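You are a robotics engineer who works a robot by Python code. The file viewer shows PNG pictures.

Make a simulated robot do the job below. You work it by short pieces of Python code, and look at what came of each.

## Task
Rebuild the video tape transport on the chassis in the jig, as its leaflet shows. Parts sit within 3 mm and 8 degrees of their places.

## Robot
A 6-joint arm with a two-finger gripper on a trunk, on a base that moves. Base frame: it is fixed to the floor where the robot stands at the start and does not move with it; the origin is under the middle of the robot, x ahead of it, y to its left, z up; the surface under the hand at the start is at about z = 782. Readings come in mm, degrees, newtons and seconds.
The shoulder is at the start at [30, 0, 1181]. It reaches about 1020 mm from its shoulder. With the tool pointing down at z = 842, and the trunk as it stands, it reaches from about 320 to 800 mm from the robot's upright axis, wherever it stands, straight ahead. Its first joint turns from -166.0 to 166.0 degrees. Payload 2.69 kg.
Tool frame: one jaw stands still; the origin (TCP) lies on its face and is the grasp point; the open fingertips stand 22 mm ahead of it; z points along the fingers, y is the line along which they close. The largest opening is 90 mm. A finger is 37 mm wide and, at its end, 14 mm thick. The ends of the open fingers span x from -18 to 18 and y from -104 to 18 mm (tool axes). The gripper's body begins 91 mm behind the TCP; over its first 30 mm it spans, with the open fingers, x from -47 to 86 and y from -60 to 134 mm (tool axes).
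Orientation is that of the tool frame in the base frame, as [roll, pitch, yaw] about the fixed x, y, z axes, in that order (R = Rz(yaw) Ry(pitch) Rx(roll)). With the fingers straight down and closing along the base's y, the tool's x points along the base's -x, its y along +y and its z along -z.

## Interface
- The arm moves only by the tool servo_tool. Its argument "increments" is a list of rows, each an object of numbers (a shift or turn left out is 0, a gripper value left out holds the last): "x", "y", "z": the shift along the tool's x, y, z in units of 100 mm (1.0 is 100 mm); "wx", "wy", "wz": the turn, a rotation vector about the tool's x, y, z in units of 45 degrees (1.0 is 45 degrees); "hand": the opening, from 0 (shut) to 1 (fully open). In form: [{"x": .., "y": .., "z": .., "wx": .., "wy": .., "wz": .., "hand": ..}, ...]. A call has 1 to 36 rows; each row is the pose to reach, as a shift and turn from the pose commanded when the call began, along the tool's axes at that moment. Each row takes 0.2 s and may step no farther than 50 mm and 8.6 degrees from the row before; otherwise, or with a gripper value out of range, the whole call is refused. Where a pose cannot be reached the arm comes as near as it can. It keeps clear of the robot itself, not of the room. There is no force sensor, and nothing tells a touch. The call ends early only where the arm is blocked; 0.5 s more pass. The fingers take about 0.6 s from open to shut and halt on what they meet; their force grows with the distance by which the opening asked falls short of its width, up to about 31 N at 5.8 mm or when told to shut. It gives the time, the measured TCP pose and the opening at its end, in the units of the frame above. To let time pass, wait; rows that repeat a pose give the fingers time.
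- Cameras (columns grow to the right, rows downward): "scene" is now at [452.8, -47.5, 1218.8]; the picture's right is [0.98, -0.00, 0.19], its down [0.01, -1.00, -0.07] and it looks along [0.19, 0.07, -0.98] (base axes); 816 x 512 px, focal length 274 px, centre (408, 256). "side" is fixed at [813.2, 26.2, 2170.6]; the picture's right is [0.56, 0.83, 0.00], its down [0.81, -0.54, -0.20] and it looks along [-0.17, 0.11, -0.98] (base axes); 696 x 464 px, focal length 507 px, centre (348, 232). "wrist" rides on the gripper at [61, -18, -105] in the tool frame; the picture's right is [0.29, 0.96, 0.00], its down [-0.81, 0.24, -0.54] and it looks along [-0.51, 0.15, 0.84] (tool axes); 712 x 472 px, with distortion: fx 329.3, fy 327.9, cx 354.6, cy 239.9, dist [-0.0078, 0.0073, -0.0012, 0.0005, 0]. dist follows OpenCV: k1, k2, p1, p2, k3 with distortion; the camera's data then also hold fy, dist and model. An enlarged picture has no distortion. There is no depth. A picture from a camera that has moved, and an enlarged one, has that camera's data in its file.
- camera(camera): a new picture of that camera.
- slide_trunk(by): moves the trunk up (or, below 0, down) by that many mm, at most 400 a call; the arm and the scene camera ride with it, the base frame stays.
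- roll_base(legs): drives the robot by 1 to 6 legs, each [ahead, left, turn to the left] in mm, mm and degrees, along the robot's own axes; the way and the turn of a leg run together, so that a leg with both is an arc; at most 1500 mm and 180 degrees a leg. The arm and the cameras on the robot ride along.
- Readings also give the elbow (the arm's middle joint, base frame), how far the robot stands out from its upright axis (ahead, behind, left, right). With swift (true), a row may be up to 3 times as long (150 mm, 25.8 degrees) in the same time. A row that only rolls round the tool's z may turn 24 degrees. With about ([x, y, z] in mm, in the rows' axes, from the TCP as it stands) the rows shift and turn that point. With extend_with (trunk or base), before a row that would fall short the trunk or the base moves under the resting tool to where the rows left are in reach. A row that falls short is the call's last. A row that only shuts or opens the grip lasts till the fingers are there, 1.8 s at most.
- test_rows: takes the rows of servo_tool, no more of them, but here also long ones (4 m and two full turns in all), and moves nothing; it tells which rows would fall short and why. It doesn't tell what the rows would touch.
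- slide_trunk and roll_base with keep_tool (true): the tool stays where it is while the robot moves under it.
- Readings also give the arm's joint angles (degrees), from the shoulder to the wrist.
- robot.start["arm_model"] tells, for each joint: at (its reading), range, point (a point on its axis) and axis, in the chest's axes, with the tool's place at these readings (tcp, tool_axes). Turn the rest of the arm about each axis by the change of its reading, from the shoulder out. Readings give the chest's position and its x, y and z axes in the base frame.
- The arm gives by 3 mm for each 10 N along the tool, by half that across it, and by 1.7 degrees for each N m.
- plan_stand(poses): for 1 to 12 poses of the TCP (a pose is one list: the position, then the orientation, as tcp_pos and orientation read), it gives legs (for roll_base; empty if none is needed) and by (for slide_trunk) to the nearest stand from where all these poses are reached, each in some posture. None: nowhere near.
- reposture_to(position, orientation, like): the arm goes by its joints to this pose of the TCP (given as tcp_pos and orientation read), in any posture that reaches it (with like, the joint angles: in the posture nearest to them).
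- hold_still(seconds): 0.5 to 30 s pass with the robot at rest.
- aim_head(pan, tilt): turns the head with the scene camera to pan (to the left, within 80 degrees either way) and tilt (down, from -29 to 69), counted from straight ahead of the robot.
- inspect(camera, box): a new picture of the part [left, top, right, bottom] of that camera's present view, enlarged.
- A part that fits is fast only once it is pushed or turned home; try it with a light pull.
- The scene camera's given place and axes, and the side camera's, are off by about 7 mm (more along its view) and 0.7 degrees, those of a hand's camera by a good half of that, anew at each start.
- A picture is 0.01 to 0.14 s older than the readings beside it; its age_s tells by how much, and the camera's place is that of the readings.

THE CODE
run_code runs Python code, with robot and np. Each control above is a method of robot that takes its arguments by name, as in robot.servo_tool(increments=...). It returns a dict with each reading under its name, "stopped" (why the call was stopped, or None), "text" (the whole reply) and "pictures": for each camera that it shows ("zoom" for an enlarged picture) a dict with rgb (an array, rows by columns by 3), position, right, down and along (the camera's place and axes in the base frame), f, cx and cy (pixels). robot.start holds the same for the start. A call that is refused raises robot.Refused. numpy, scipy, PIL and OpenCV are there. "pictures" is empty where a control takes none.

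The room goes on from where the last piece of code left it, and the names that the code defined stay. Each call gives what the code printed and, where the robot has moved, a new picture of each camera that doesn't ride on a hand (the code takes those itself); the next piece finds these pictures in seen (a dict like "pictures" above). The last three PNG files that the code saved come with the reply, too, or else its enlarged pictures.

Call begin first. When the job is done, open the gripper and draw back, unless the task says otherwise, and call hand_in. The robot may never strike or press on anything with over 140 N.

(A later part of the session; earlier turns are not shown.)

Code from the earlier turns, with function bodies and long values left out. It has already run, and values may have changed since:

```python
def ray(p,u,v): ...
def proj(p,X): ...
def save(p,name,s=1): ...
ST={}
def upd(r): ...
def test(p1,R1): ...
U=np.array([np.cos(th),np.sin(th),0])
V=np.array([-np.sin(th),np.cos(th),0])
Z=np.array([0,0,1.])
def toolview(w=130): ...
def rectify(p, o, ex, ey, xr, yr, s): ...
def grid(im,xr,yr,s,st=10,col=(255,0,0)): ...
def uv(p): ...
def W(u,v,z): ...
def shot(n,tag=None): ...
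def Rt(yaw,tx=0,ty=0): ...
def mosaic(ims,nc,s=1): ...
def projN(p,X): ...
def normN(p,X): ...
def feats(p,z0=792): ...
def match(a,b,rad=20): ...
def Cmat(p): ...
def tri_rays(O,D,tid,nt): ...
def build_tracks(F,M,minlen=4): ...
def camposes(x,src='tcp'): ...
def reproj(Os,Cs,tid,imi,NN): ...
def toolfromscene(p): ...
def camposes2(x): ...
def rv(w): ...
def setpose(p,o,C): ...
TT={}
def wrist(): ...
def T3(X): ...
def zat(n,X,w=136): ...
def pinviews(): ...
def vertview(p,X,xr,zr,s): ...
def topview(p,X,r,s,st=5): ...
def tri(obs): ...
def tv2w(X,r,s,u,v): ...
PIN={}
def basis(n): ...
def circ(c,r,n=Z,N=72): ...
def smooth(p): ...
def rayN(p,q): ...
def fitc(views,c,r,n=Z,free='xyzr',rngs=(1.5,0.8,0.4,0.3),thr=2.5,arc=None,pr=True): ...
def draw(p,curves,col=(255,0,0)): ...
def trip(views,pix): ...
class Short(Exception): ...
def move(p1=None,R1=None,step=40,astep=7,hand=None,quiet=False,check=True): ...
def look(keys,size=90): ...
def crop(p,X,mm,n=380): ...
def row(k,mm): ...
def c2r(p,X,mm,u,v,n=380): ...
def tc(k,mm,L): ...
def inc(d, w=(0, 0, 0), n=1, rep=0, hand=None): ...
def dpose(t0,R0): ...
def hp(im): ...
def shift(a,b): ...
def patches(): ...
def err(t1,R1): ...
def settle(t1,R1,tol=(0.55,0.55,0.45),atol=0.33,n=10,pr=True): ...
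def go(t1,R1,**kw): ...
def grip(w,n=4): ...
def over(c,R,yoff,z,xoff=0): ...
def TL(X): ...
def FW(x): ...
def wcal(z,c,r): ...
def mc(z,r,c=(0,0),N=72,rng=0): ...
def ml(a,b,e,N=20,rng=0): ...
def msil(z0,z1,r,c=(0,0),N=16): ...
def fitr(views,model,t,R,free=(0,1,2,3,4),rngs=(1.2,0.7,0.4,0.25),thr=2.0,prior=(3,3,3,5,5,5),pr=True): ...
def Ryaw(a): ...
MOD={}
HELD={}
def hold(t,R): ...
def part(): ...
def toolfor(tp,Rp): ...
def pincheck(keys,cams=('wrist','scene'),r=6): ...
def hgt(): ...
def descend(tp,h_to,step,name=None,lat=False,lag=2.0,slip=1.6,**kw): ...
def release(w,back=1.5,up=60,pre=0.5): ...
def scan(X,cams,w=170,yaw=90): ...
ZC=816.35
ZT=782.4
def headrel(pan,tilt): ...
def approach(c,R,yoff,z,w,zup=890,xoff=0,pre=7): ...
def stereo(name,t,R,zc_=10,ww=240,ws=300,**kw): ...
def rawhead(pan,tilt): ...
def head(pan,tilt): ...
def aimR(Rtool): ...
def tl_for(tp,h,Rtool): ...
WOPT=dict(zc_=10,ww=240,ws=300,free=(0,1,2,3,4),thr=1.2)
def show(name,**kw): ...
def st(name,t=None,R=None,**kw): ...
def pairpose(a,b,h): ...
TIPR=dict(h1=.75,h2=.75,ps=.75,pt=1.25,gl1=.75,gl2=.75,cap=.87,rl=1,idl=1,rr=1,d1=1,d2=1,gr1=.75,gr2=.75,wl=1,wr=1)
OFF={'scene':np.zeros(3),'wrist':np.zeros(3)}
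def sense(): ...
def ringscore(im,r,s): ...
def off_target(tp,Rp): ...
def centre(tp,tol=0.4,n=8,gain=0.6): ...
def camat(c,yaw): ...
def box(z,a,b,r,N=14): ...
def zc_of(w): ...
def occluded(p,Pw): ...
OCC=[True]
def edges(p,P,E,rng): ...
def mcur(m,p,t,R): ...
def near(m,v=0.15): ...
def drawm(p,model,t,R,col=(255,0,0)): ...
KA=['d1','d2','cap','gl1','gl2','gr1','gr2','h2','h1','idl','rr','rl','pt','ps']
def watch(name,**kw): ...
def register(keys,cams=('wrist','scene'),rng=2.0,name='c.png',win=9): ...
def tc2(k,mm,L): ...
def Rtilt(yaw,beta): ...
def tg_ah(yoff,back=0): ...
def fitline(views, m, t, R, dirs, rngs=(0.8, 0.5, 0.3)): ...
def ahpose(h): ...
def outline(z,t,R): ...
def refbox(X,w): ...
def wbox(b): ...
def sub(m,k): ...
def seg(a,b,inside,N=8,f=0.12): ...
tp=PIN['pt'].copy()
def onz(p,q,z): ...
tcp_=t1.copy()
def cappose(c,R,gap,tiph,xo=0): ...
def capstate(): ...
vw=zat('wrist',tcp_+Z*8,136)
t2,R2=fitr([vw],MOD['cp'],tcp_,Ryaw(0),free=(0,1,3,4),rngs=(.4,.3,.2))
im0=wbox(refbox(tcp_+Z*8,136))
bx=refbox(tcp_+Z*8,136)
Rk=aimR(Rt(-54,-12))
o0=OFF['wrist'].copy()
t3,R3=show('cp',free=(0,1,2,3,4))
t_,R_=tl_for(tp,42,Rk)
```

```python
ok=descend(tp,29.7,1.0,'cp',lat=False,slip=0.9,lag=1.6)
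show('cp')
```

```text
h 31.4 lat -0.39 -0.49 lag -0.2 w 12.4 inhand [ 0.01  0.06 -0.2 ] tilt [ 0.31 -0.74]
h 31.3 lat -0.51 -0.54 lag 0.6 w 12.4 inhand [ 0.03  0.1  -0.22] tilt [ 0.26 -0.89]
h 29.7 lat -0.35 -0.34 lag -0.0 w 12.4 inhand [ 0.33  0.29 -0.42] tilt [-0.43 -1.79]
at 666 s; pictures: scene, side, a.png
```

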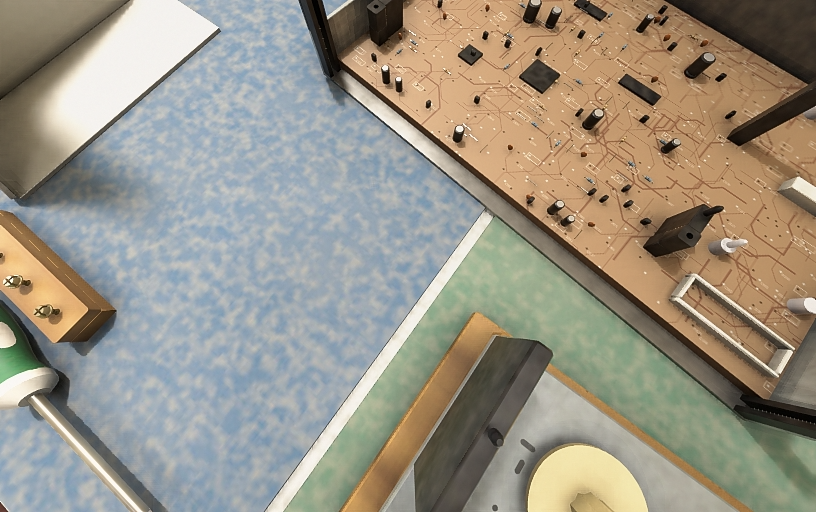

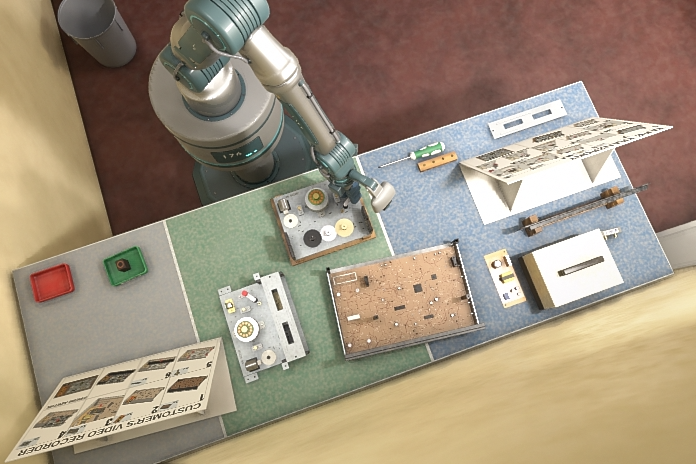

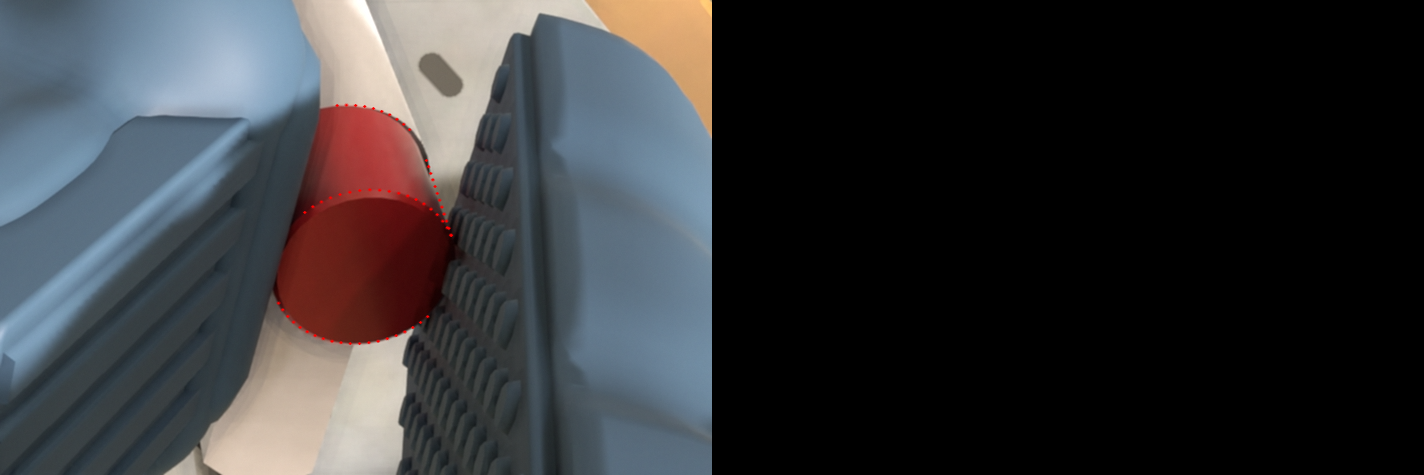

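```python
hh=TT['R'][:,1].copy();hh[2]=0;hh/=np.linalg.norm(hh)
grip(19,4)
inc(hh*1.8+Z*1.0);print(T3(TT['t']))
inc(Z*8,n=2);inc(Z*25,n=3)
inc(Z*5,hand=30,rep=2)
vw=zat('wrist',tp+Z*35,136)
t2,R2=fitr([vw],MOD['cp'],tp+Z*30,Ryaw(0),free=(2,3,4),rngs=(.8,.4,.3,.2));print(T3(t2-tp))
save(drawm(vw,MOD['cp'],t2,R2),'a.png')
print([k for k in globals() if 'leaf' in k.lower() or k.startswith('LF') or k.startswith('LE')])
import os;print(sorted(os.listdir('.')))
```

```text
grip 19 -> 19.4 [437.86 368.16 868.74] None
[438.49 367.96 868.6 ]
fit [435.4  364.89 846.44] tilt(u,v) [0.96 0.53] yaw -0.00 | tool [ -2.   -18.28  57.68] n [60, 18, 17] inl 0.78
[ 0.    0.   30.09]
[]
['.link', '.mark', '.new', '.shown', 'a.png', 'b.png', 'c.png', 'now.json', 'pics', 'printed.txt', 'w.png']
at 670 s; pictures: scene, side, a.png
```

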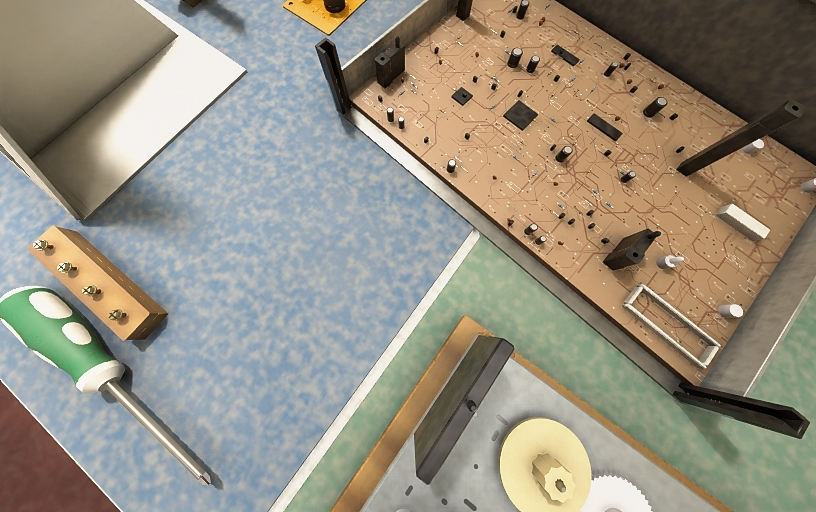

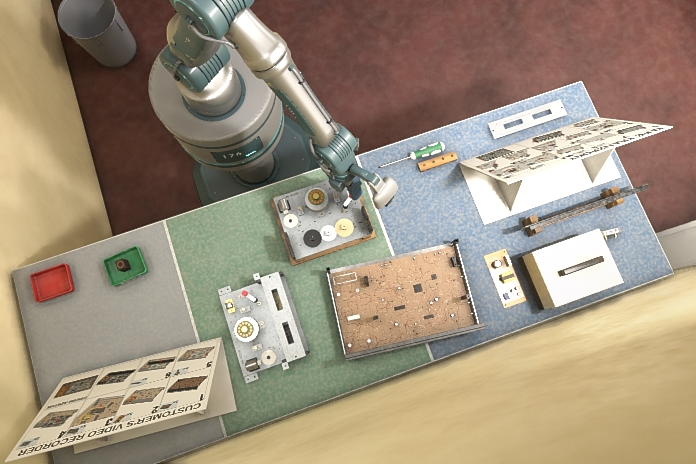

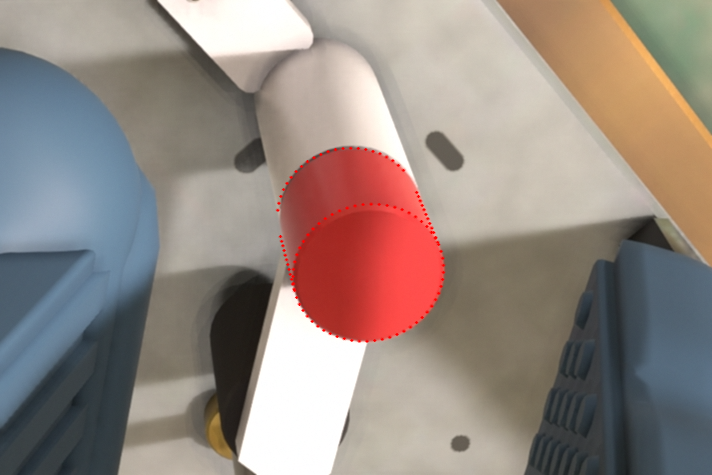

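```python
Rk=Rt(-54)
pp_=tp+Z*(43+22)-Rk[:,1]*4.5
move(pp_+Z*25,Rk,hand=12/90,quiet=True)
go(pp_+Z*3,Rk,step=6)
z0=TT['t'][2];cmd=0
for i in range(6):
    inc(-Z*1.1);cmd+=1.1
    print('tip h %.1f lag %.1f'%(TT['t'][2]-22-ZC,cmd-(z0-TT['t'][2])),T3(TT['t']))
    if cmd-(z0-TT['t'][2])>2.6: break
save(zat('wrist',tp+Z*38,170)['rgb'],'b.png')
inc(Z*10,n=2);inc(Z*30,n=2,hand=30,rep=1)
vw=zat('wrist',tp+Z*35,136)
t2,R2=fitr([vw],MOD['cp'],tp+Z*30,Ryaw(0),free=(2,3,4),rngs=(.8,.4,.3,.2));print(T3(t2-tp))
save(drawm(vw,MOD['cp'],t2,R2),'a.png')
```

```text
settled 1 [431.97 362.29 884.08] err [ 0.21  0.05 -0.27] [-0.25 -0.24 -0.24]
tip h 45.0 lag 0.4 [431.28 362.22 883.35]
tip h 43.4 lag -0.1 [432.18 361.85 881.79]
tip h 43.3 lag 0.9 [431.49 361.56 881.68]
tip h 43.2 lag 1.9 [431.46 361.67 881.57]
tip h 43.1 lag 2.9 [431.61 361.56 881.47]
fit [435.4  364.89 845.88] tilt(u,v) [ 0.55 -1.07] yaw 0.01 | tool [ 2.66  3.99 73.76] n [45, 17, 23] inl 0.80
[-0.    0.   29.53]
at 676 s; pictures: scene, side, b.png, a.png
```

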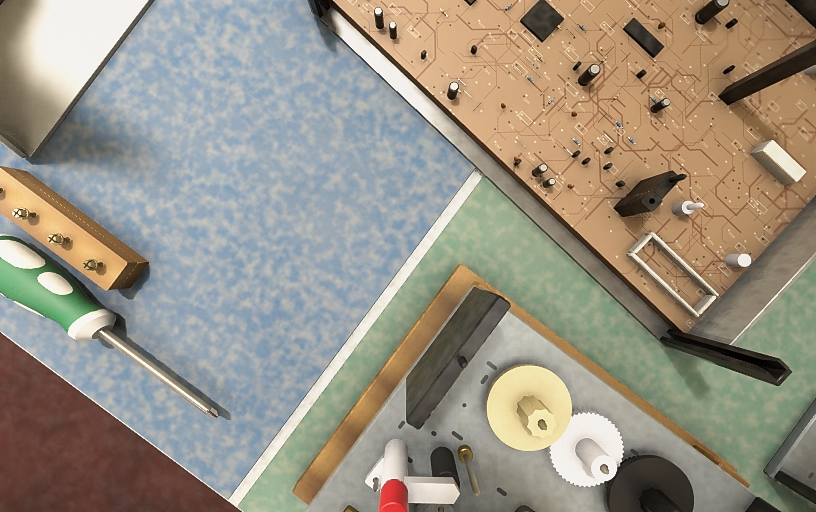

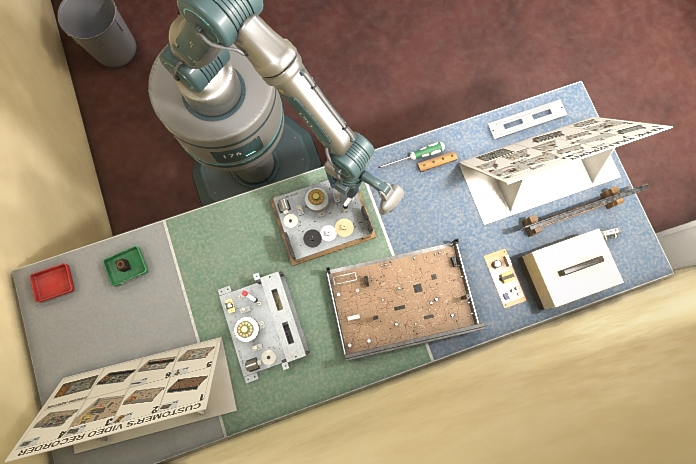

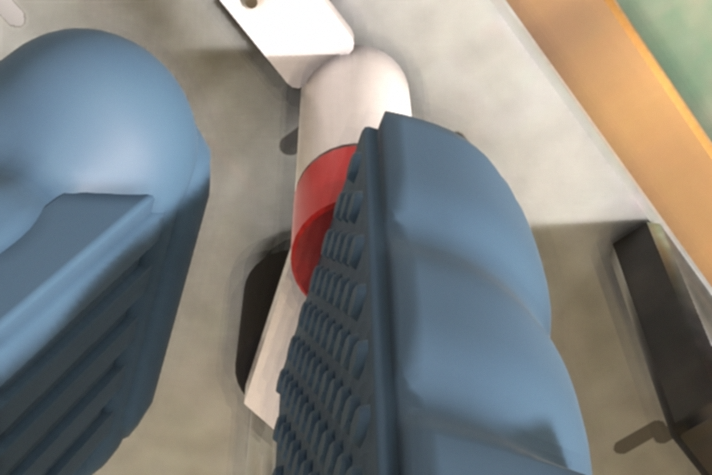

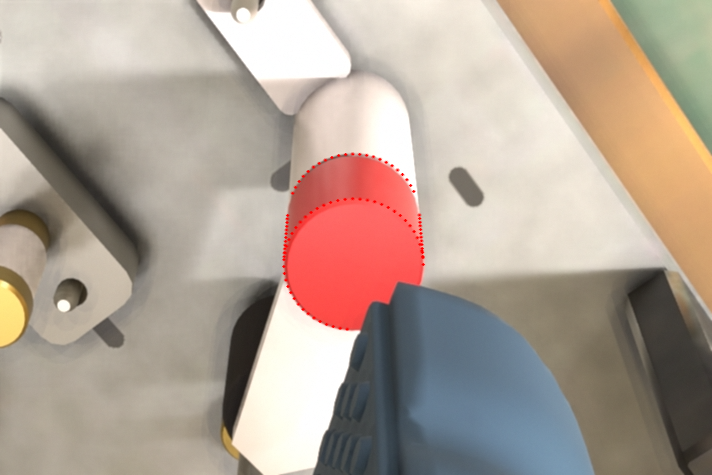

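```python
move(TT['t']+Z*25,None,quiet=True)
Xp=W(675,88,836)
RV=[]
for c in [(675,190,1005),(675,88,1005),(675,-10,1005)]:
    s=camat(c,-90);RV.append(s);print(T3(s['position']))
    RV[-1]=dict(s)
def recto(p,z,ur,vr,s=3.5):
    return rectify(p,[0,0,z],U,-V,ur,(-vr[1],-vr[0]),s)
save(np.vstack([recto(p,836,(545,805),(35,140),4.5) for p in RV]),'a.png')
```

```text
[ 680.14  186.12 1002.89]
[ 684.7    85.76 1003.48]
[ 684.22  -13.3  1005.47]
at 683 s; pictures: scene, side, a.png
```

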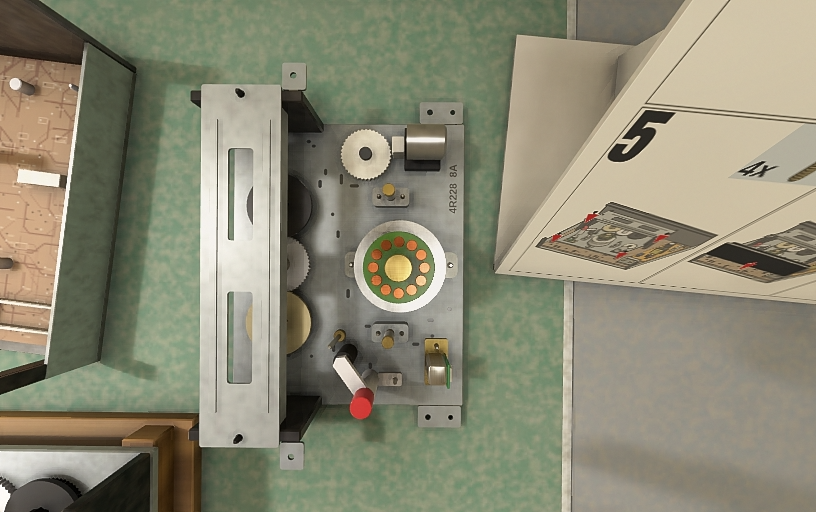

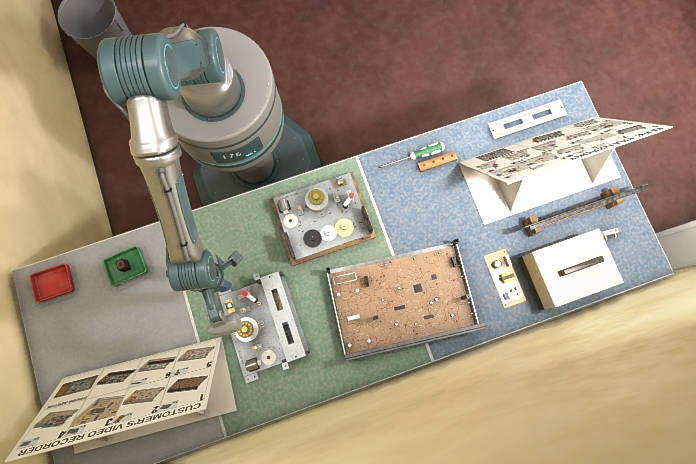

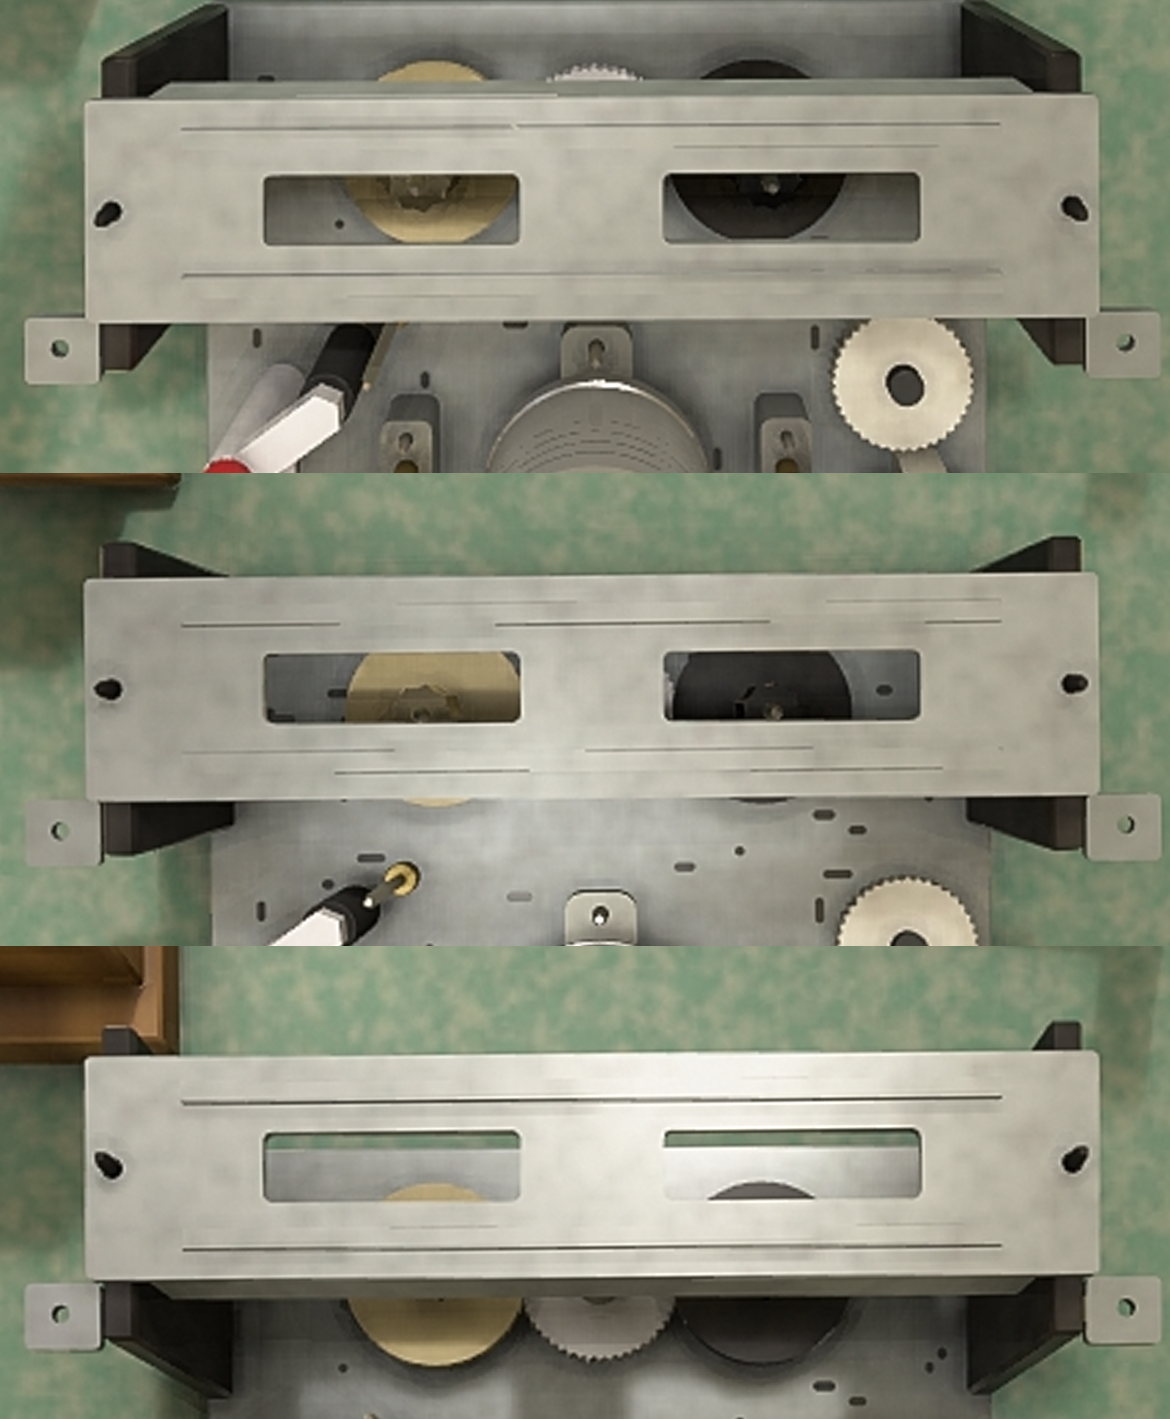

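```python
move(W(430,150,1010),Rt(0),quiet=True)
move(W(380,130,1030),Rt(60))
print(ST['robot x, y, heading'],T3(np.r_[ST['robot x, y, heading'][:2],0]))
r=upd(robot.roll_base(legs=[[-60,0,0],[0,440,0]]));print(r['stopped'],ST['robot x, y, heading'],T3(np.r_[ST['robot x, y, heading'][:2],0]))
sense();print(T3(TT['t']))
```

```text
-> [ 378.74  129.08 1030.35] err [-1.26 -0.92  0.35] [ 0.34 -0.35  0.48] w 30.3 j [-3.1, -3.6, 0.0, 131.6, 0.5, 51.5, -56.7]
[38.3, 98.0, -13.8] [ 12.18 104.51   0.  ]
None [86.9, 542.6, -13.1] [-53.63 546.89   0.  ]
[ 310.38  574.74 1030.3 ]
at 692 s; pictures: scene, side
```

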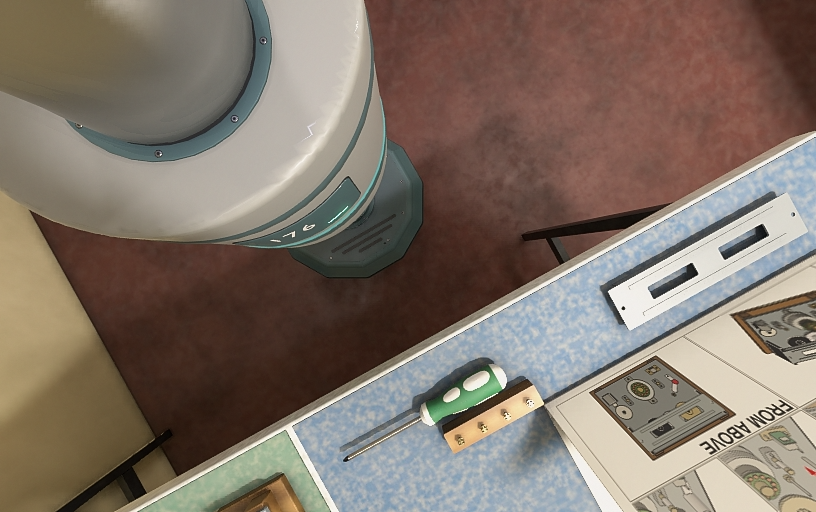

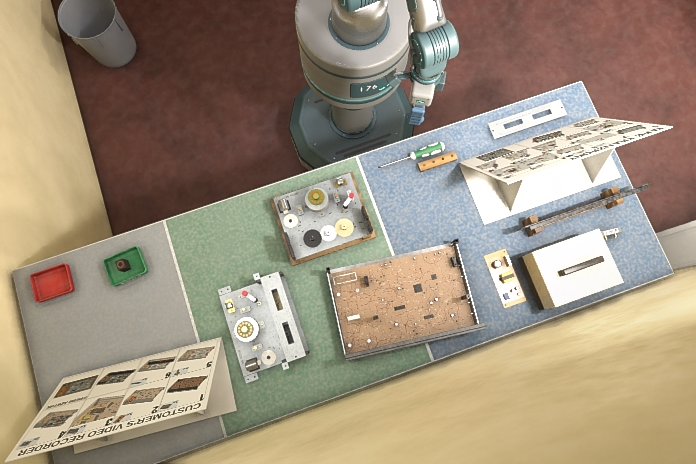

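```python
PV=[]
for c in [(350,830,960),(370,930,965),(350,1030,960),(250,930,930)]:
    s=camat(c,0);PV.append(dict(s));print(T3(s['position']),ST['joint angles'])
    if len(PV)==1: ZV={}
    ZV[len(PV)-1]=[zat('scene',W(357,v,792),200) for v in (830,930,1030) if 20<proj(s,W(357,v,792))[1]<492]
save(np.hstack([recto(p,792,(305,415),(800,1070),3.6) for p in PV]),'a.png')
```

```text
[353.49 839.81 959.67] [-23.1, 19.8, 0.0, 127.5, -0.4, 32.6, 24.9]
[371.1  936.24 963.82] [-32.7, 25.5, 0.0, 116.5, 0.2, 37.7, 34.1]
[ 351.85 1038.13  961.72] [-43.2, 30.8, 0.0, 107.2, -0.4, 41.5, 44.5]
[254.74 936.51 928.81] [-42.5, 21.4, 0.0, 133.1, 0.5, 25.4, 43.8]
at 700 s; pictures: scene, side, a.png
```

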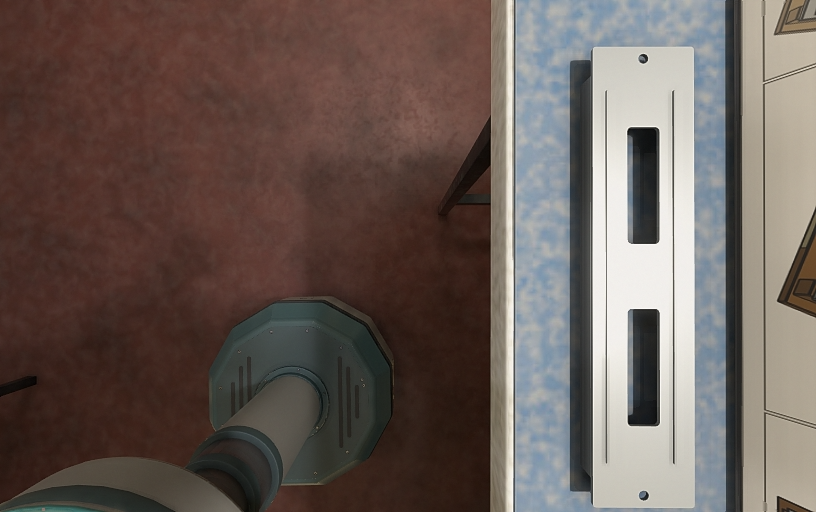

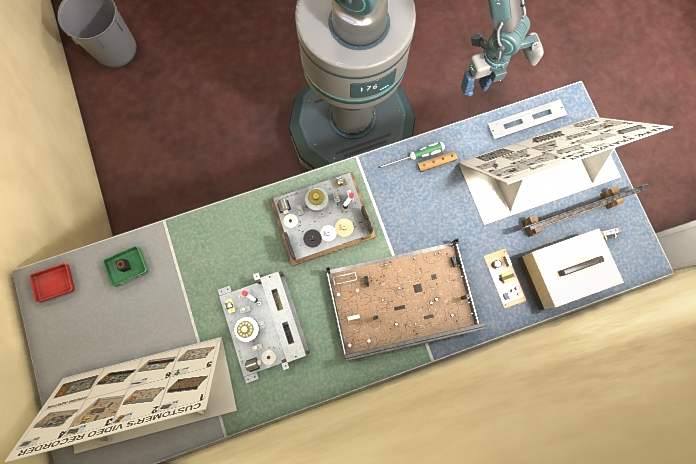

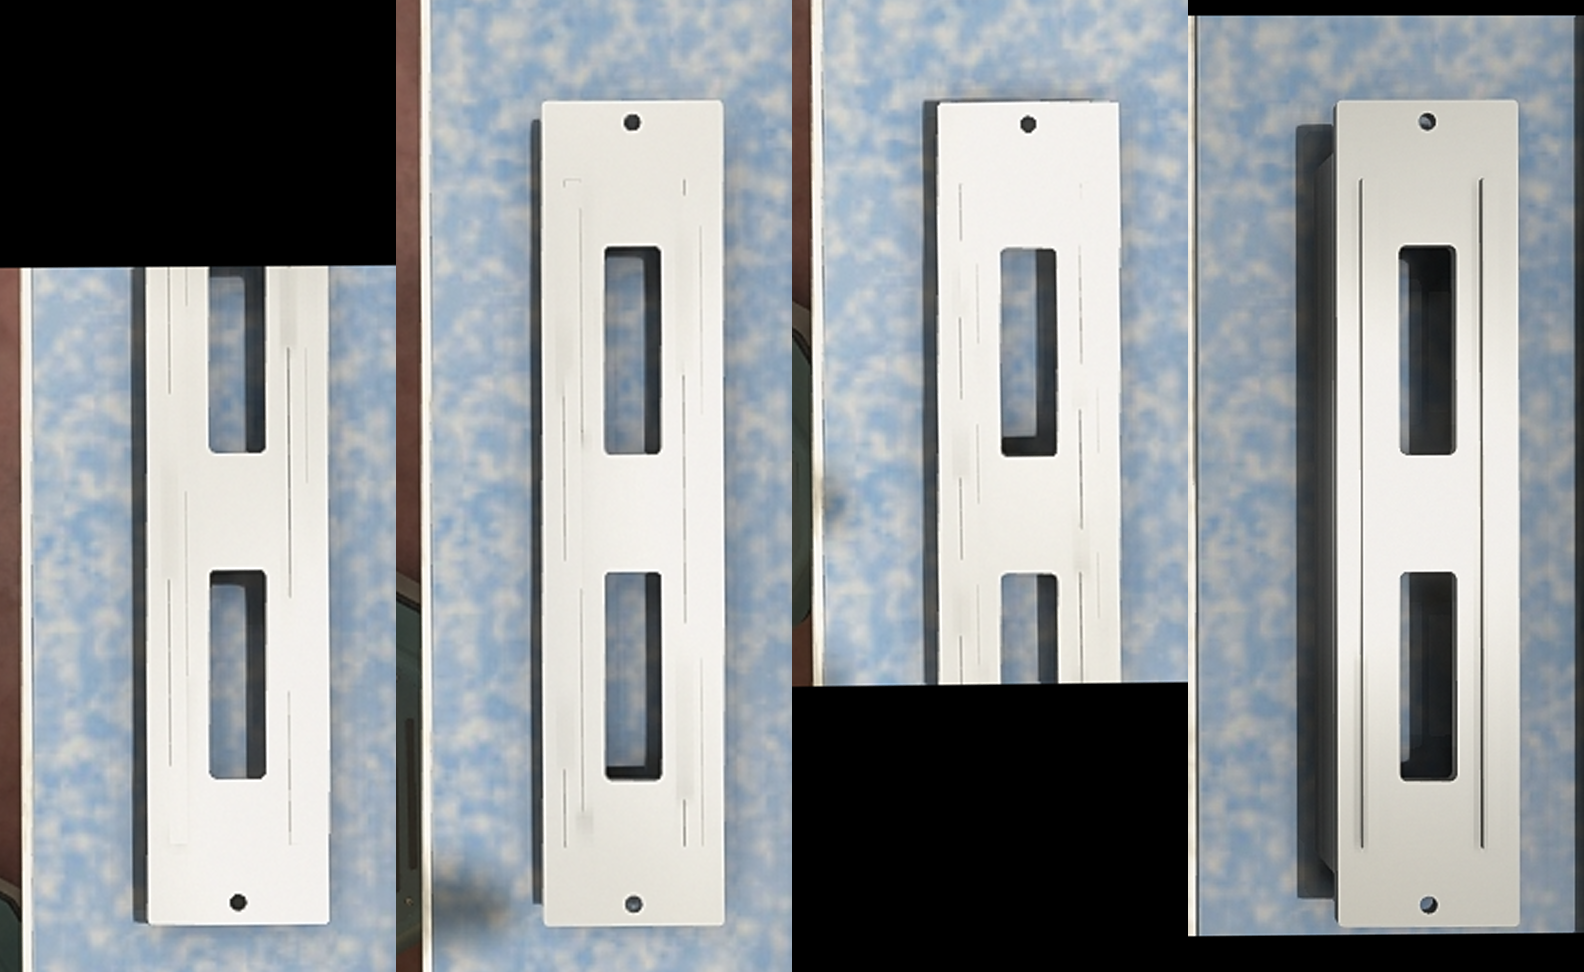

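```python
OCC[0]=False
print({k:len(v) for k,v in ZV.items()})
va=[ZV[0][0],ZV[1][0],ZV[3][0]];vb=[ZV[1][-1],ZV[2][-1],ZV[3][-1]]
ha=fitc(va,W(371.3,819.1,792.5),2.3,free='xyzr',rngs=(1.0,.6,.3,.2))
hb=fitc(vb,W(370.8,1036,792.5),2.3,free='xyzr',rngs=(1.0,.6,.3,.2))
print(np.linalg.norm(ha[0]-hb[0]))
zz=[zat('scene',W(352,830,788),136),zat('scene',W(352,1025,788),136)]
save(mosaic([zz[0]['rgb'],zz[1]['rgb'],draw(va[0],[circ(ha[0],ha[1],Z)[0]]),draw(vb[1],[circ(hb[0],hb[1],Z)[0]])],2),'a.png')
```

```text
{0: 2, 1: 3, 2: 2, 3: 3}
circle [370.94 819.57 792.97] d 4.87 tilt [0. 0.] n [72, 72, 72] inl 1.00
circle [ 370.45 1035.56  793.06] d 4.87 tilt [0. 0.] n [71, 72, 72] inl 0.97
215.99209440491677
at 700 s; pictures: a.png
```

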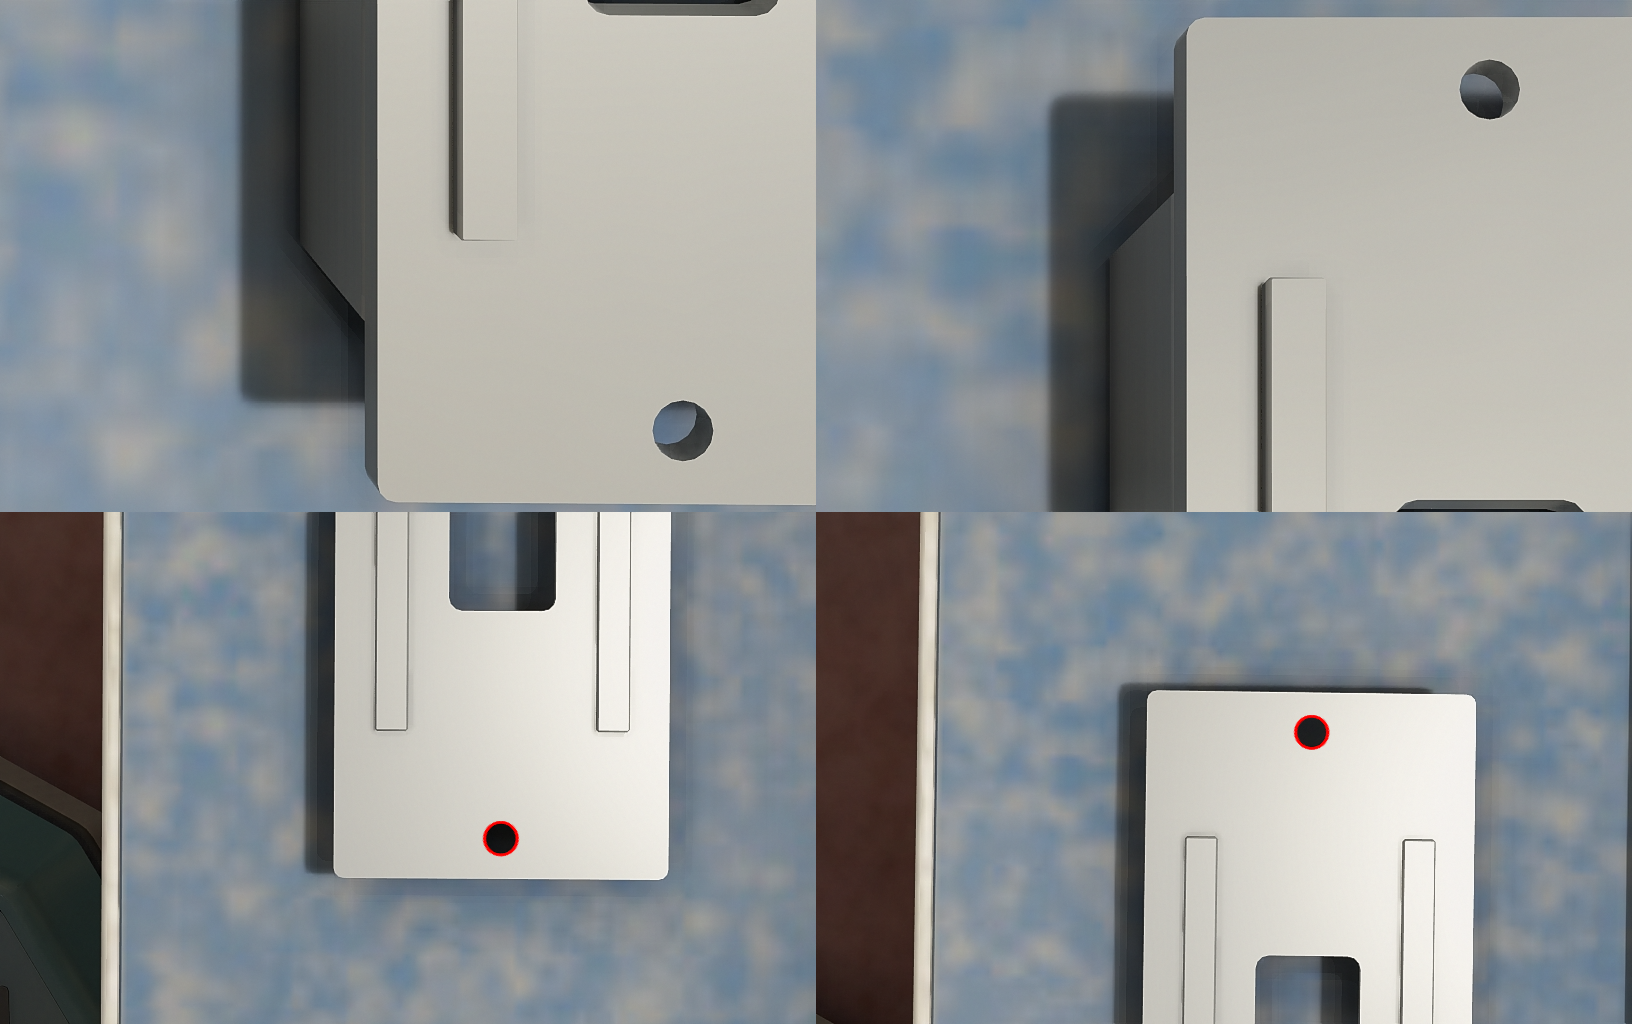

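```python
tpl=(ha[0]+hb[0])/2;d=T3(hb[0]-ha[0]);Rpl=Ryaw(np.degrees(np.arctan2(d[1],d[0]))-90)
allv=sum(ZV.values(),[])
E=[]
for sx in (1,-1):
    E.append(fitline(allv,ml((25*sx,-110,0),(25*sx,110,0),(sx,0,0),90),tpl,Rpl,[(1,0,0)],rngs=(.5,.3,.2)))
for sy in (1,-1):
    E.append(fitline(allv,ml((-22,114*sy,0),(22,114*sy,0),(0,sy,0),20),tpl,Rpl,[(0,1,0)],rngs=(.5,.3,.2)))
for sy in (1,-1):
    for sx in (1,-1): E.append(fitline(allv,ml((8*sx,20*sy,0),(8*sx,70*sy,0),(sx,0,0),24),tpl,Rpl,[(1,0,0)],rngs=(.5,.3,.2)))
    for y in (16,74): E.append(fitline(allv,ml((-5,y*sy,0),(5,y*sy,0),(0,sy,0),10),tpl,Rpl,[(0,1,0)],rngs=(.5,.3,.2)))
MOD['pl']=E+[mc(0,2.43,(0,108),N=24),mc(0,2.43,(0,-108),N=24)]
def onplane(p,q,X,n):
    d=ray(p,*q);return p['position']+d*((X-p['position'])@n)/(d@n)
Xf=tpl-Rpl[:,0]*25
for p,qs in ((zz[0],[(365,321),(301,243),(378,400),(365,400)]),(zz[1],[(1174-816,192),(1110-816,258)])):
    for q in qs: print(Rpl.T@(onplane(p,q,Xf,Rpl[:,0])-tpl))
print(T3(tpl),T3(PIN['wl']),T3(PIN['wr']),TIPR['wl'])
```

```text
[  25.02 -110.      0.  ] [ 25.02 110.     0.  ]
[ -25.01 -110.      0.  ] [-25.01 110.     0.  ]
[-22.   114.02   0.  ] [ 22.   114.02   0.  ]
[ -22.   -113.97    0.  ] [  22.   -113.97    0.  ]
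[ 7.98 20.    0.  ] [ 7.98 70.    0.  ]
[-7.96 20.    0.  ] [-7.96 70.    0.  ]
[-5.   16.01  0.  ] [ 5.   16.01  0.  ]
[-5. 74.  0.] [ 5. 74.  0.]
[  7.99 -20.     0.  ] [  7.99 -70.     0.  ]
[ -7.97 -20.     0.  ] [ -7.97 -70.     0.  ]
[ -5. -16.   0.] [  5. -16.   0.]
[ -5. -74.   0.] [  5. -74.   0.]
[ -25.   -100.43   -1.61]
[ -25.   -100.38  -10.12]
[ -25.   -105.61   -0.01]
[ -25.   -106.98   -1.62]
[-25.   100.54  -1.5 ]
[-25.   100.36 -10.07]
[370.7  927.57 793.02] [511.42 383.1  866.24] [511.83 166.89 866.09] 1
at 700 s; pictures: none, as the robot has not moved
```

```python
yaw_pl=np.degrees(np.arctan2(Rpl[:,0]@V,Rpl[:,0]@U));Rg=Rt(90+yaw_pl,-4)
def platepose(R,gap,tiph):
    yf=OFF['wrist'][1]-0.25;E_=tpl-25*Rpl[:,0]
    t=E_-R[:,1]*(yf-gap);tip=t+R@[0,yf,22];t=t+R[:,2]*((ZT+0.3+0.6-tip[2])/R[2,2])
    return t+Z*(tiph-0.6)
OFF['wrist']=np.array([0.3,0.4,-0.3]);sense()
move(W(300,860,930),Rt(45),quiet=True,hand=58/90)
move(platepose(Rg,4,100),Rg,step=30)
go(platepose(Rg,4,28),Rg,step=15,tol=(.8,.8,1.5))
OCC[0]=True
vs=[zat('wrist',tpl,300),zat('wrist',tpl+Rpl[:,1]*75,200)]
t2,R2=fitr(vs,MOD['pl'],tpl,Rpl,free=(0,1,5),rngs=(1.5,.9,.5,.3));print(T3(t2-tpl),TT['R'].T@(t2-tpl))
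save(mosaic([drawm(p,MOD['pl'],t2,R2) for p in vs],2),'a.png');save(wrist()['rgb'],'b.png')
```

```text
-> [342.94 926.31 905.08] err [ 0.25 -1.19  0.45] [ 0.02 -0.02  0.03] w 58.4 j [-43.2, 31.8, 0.0, 104.0, 3.9, 46.9, -48.2]
settled 1 [342.82 926.85 831.92] err [ 0.13 -0.66 -0.72] [ 0.08 -0.09 -0.13]
fit [370.35 926.66 793.02] tilt(u,v) [0. 0.] yaw 0.16 | tool [  0.24 -30.11  36.94] n [40, 42, 0, 0, 20, 19, 3, 0, 9, 12, 9, 0, 0, 0, 30, 36, 20, 0, 18, 20, 0, 10, 0, 0, 0, 0, 22, 0] inl 0.84
[-0.35 -0.91  0.  ] [0.91 0.35 0.02]
at 706 s; pictures: scene, side, a.png, b.png
```

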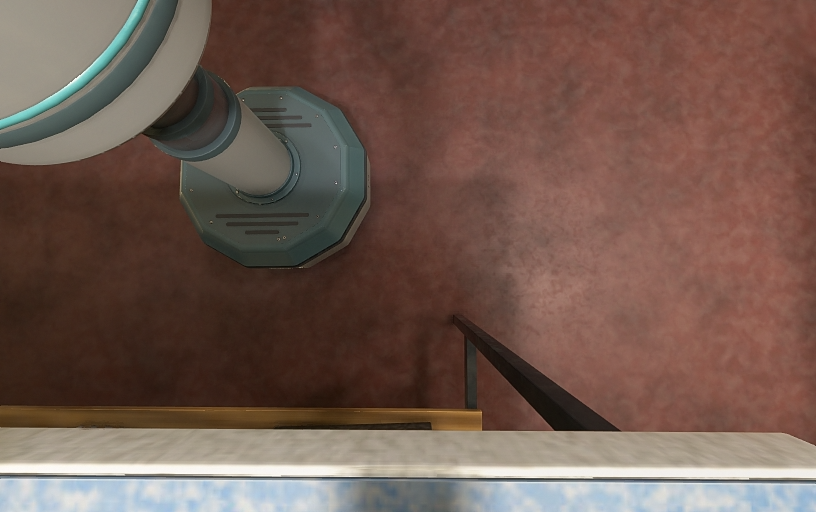

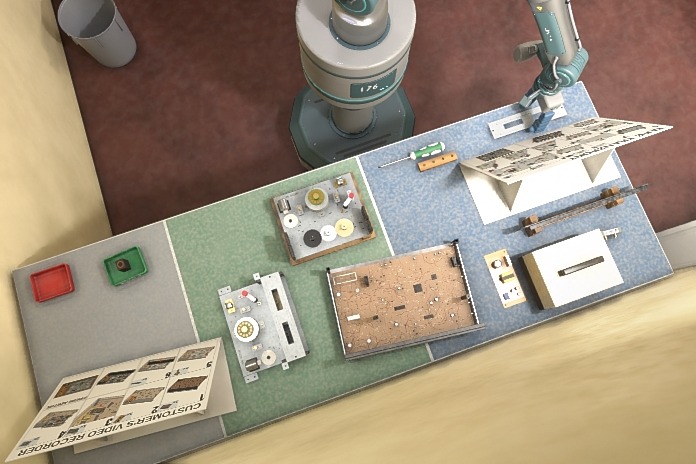

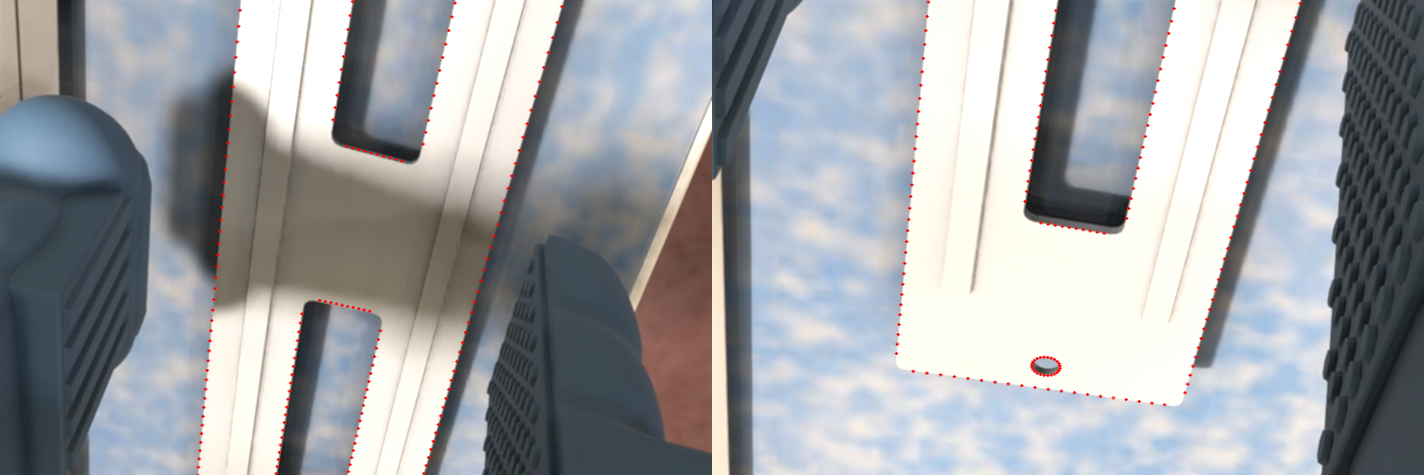

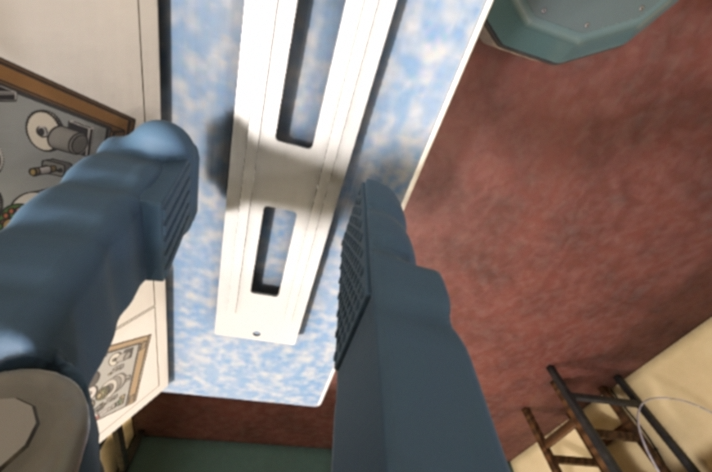

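```python
OFF['wrist']=OFF['wrist']-TT['R'].T@(t2-tpl)*[1,1,0];sense();print(OFF)
def plstate():
    yf=OFF['wrist'][1]-0.25;w=ST['gripper_width']
    print('gap %.2f tip %.2f bar centre %.2f x %.2f'%(yf-TL(tpl-25*Rpl[:,0])[1],FW([0,yf,22])[2]-ZT-0.3,FW([0,-w-7+yf,zc_of(w)])[2]-ZT-0.3,TL(tpl)[0]))
go(platepose(Rg,2.2,14),Rg,step=7,tol=(.6,.8,1),hand=55/90);plstate()
go(platepose(Rg,1.5,2.0),Rg,step=4,tol=(.55,.8,.5),atol=.27);plstate()
vs=[zat('wrist',tpl,330),zat('wrist',tpl+Rpl[:,1]*75,200)]
t2,R2=fitr(vs,MOD['pl'],tpl,Rpl,free=(0,1,2,5),rngs=(.9,.5,.3));print(T3(t2-tpl),TT['R'].T@(t2-tpl))
save(mosaic([drawm(p,MOD['pl'],t2,R2) for p in vs],2),'a.png');save(wrist()['rgb'],'b.png')
```

```text
{'scene': array([0., 0., 0.]), 'wrist': array([-0.61,  0.05, -0.3 ])}
settled 2 [344.63 927.48 818.51] err [ 0.49 -0.03 -0.15] [ 0.02 -0.04 -0.13]
gap 2.62 tip 13.85 bar centre 22.07 x -0.08
settled 4 [344.41 927.66 806.68] err [-0.44  0.15  0.02] [-0.16  0.14 -0.13]
gap 2.07 tip 2.02 bar centre 10.06 x 0.05
fit [370.6  928.09 792.85] tilt(u,v) [0. 0.] yaw 0.15 | tool [ -0.47 -27.12  11.9 ] n [41, 42, 0, 0, 20, 19, 10, 0, 9, 11, 10, 0, 0, 0, 30, 35, 20, 0, 18, 19, 0, 10, 0, 0, 0, 0, 23, 0] inl 0.87
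[-0.1   0.52 -0.17] [-0.52  0.09  0.17]
at 710 s; pictures: scene, side, a.png, b.png
```

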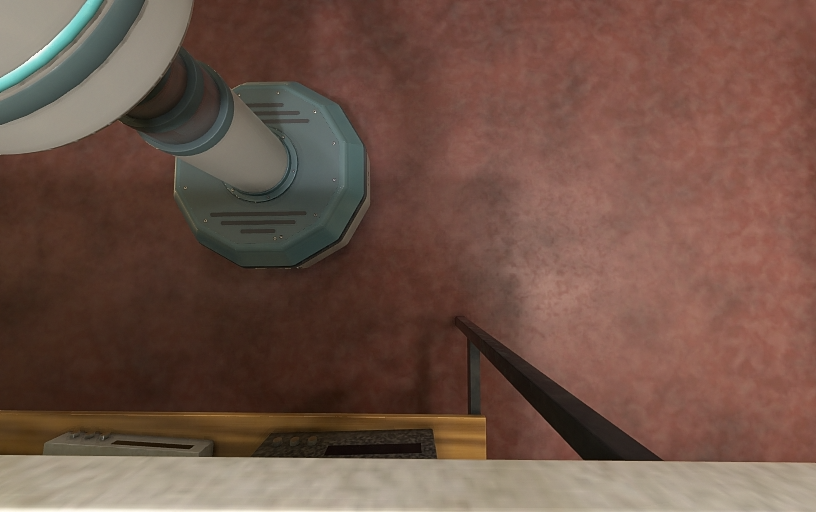

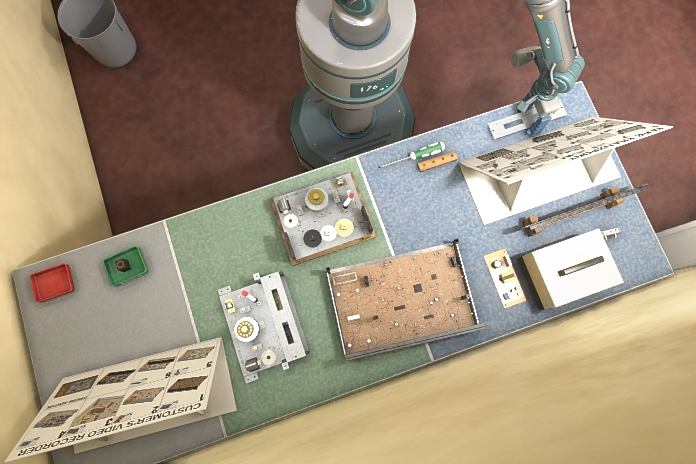

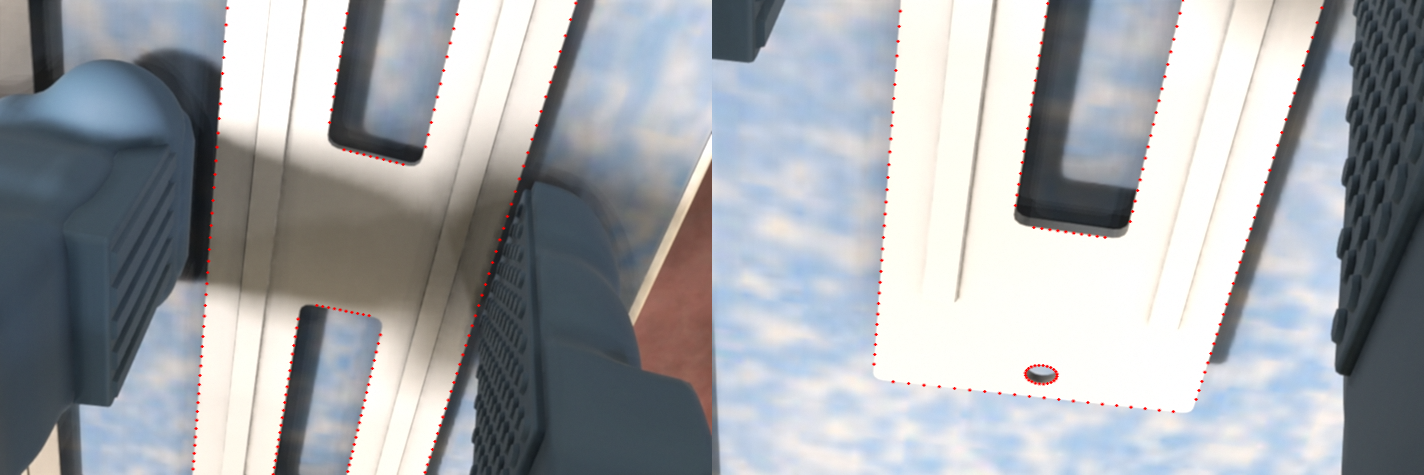

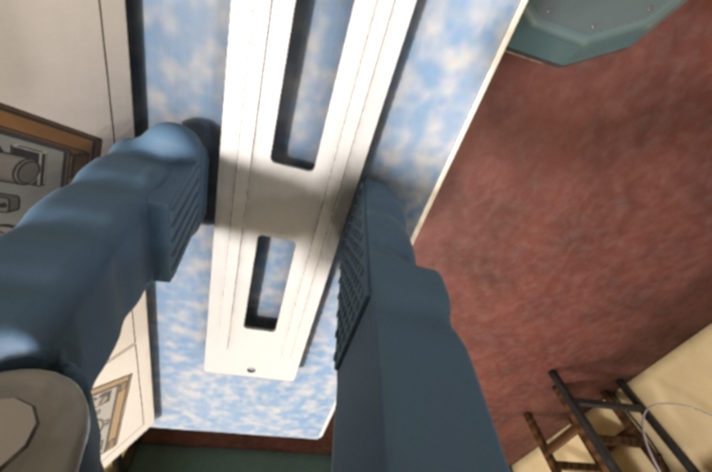

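```python
settle(platepose(Rg,0.3,0.5),Rg,tol=(.45,.8,.4),atol=.3);plstate()
grip(51.5,3);plstate();grip(48.2,3);plstate();grip(44.5,4);plstate()
def plfit(t,R,free=range(6),scene=False,rngs=(.9,.5,.3),pr=True):
    vs=[zat('wrist',t,330),zat('wrist',t+R[:,1]*80,170)]
    if scene: vs+=[zat('scene',t+R[:,1]*90*s_,200) for s_ in (1,-1)]
    t2,R2=fitr(vs,MOD['pl'],t,R,free=free,rngs=rngs,prior=(1,1,1,2,2,2),pr=pr)
    save(mosaic([drawm(p,MOD['pl'],t2,R2) for p in vs],2),'a.png');return t2,R2
t2,R2=plfit(tpl,Rpl);print(T3(t2-tpl));hold(t2,R2)
```

```text
settled 2 [346.34 928.17 805.07] err [ 0.29  0.66 -0.09] [-0.16  0.14 -0.13]
gap 0.03 tip 0.41 bar centre 8.44 x 0.58
grip 51.5 -> 51.1 [346.07 928.04 804.66] None
gap 0.28 tip 0.01 bar centre 7.57 x 0.43
grip 48.2 -> 49.8 [345.77 927.85 805.12] None
gap 0.53 tip 0.45 bar centre 8.33 x 0.22
grip 44.5 -> 49.0 [345.77 927.79 805.18] None
gap 0.56 tip 0.52 bar centre 8.23 x 0.18
fit [370.17 928.05 793.22] tilt(u,v) [-0.2   0.11] yaw -0.00 | tool [ -0.3  -25.17  10.26] n [27, 27, 0, 0, 20, 18, 10, 0, 9, 11, 10, 0, 0, 0, 26, 31, 20, 0, 13, 15, 0, 10, 0, 0, 0, 0, 24, 0] inl 0.91
[-0.52  0.48  0.2 ]
at 713 s; pictures: scene, side, a.png
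```

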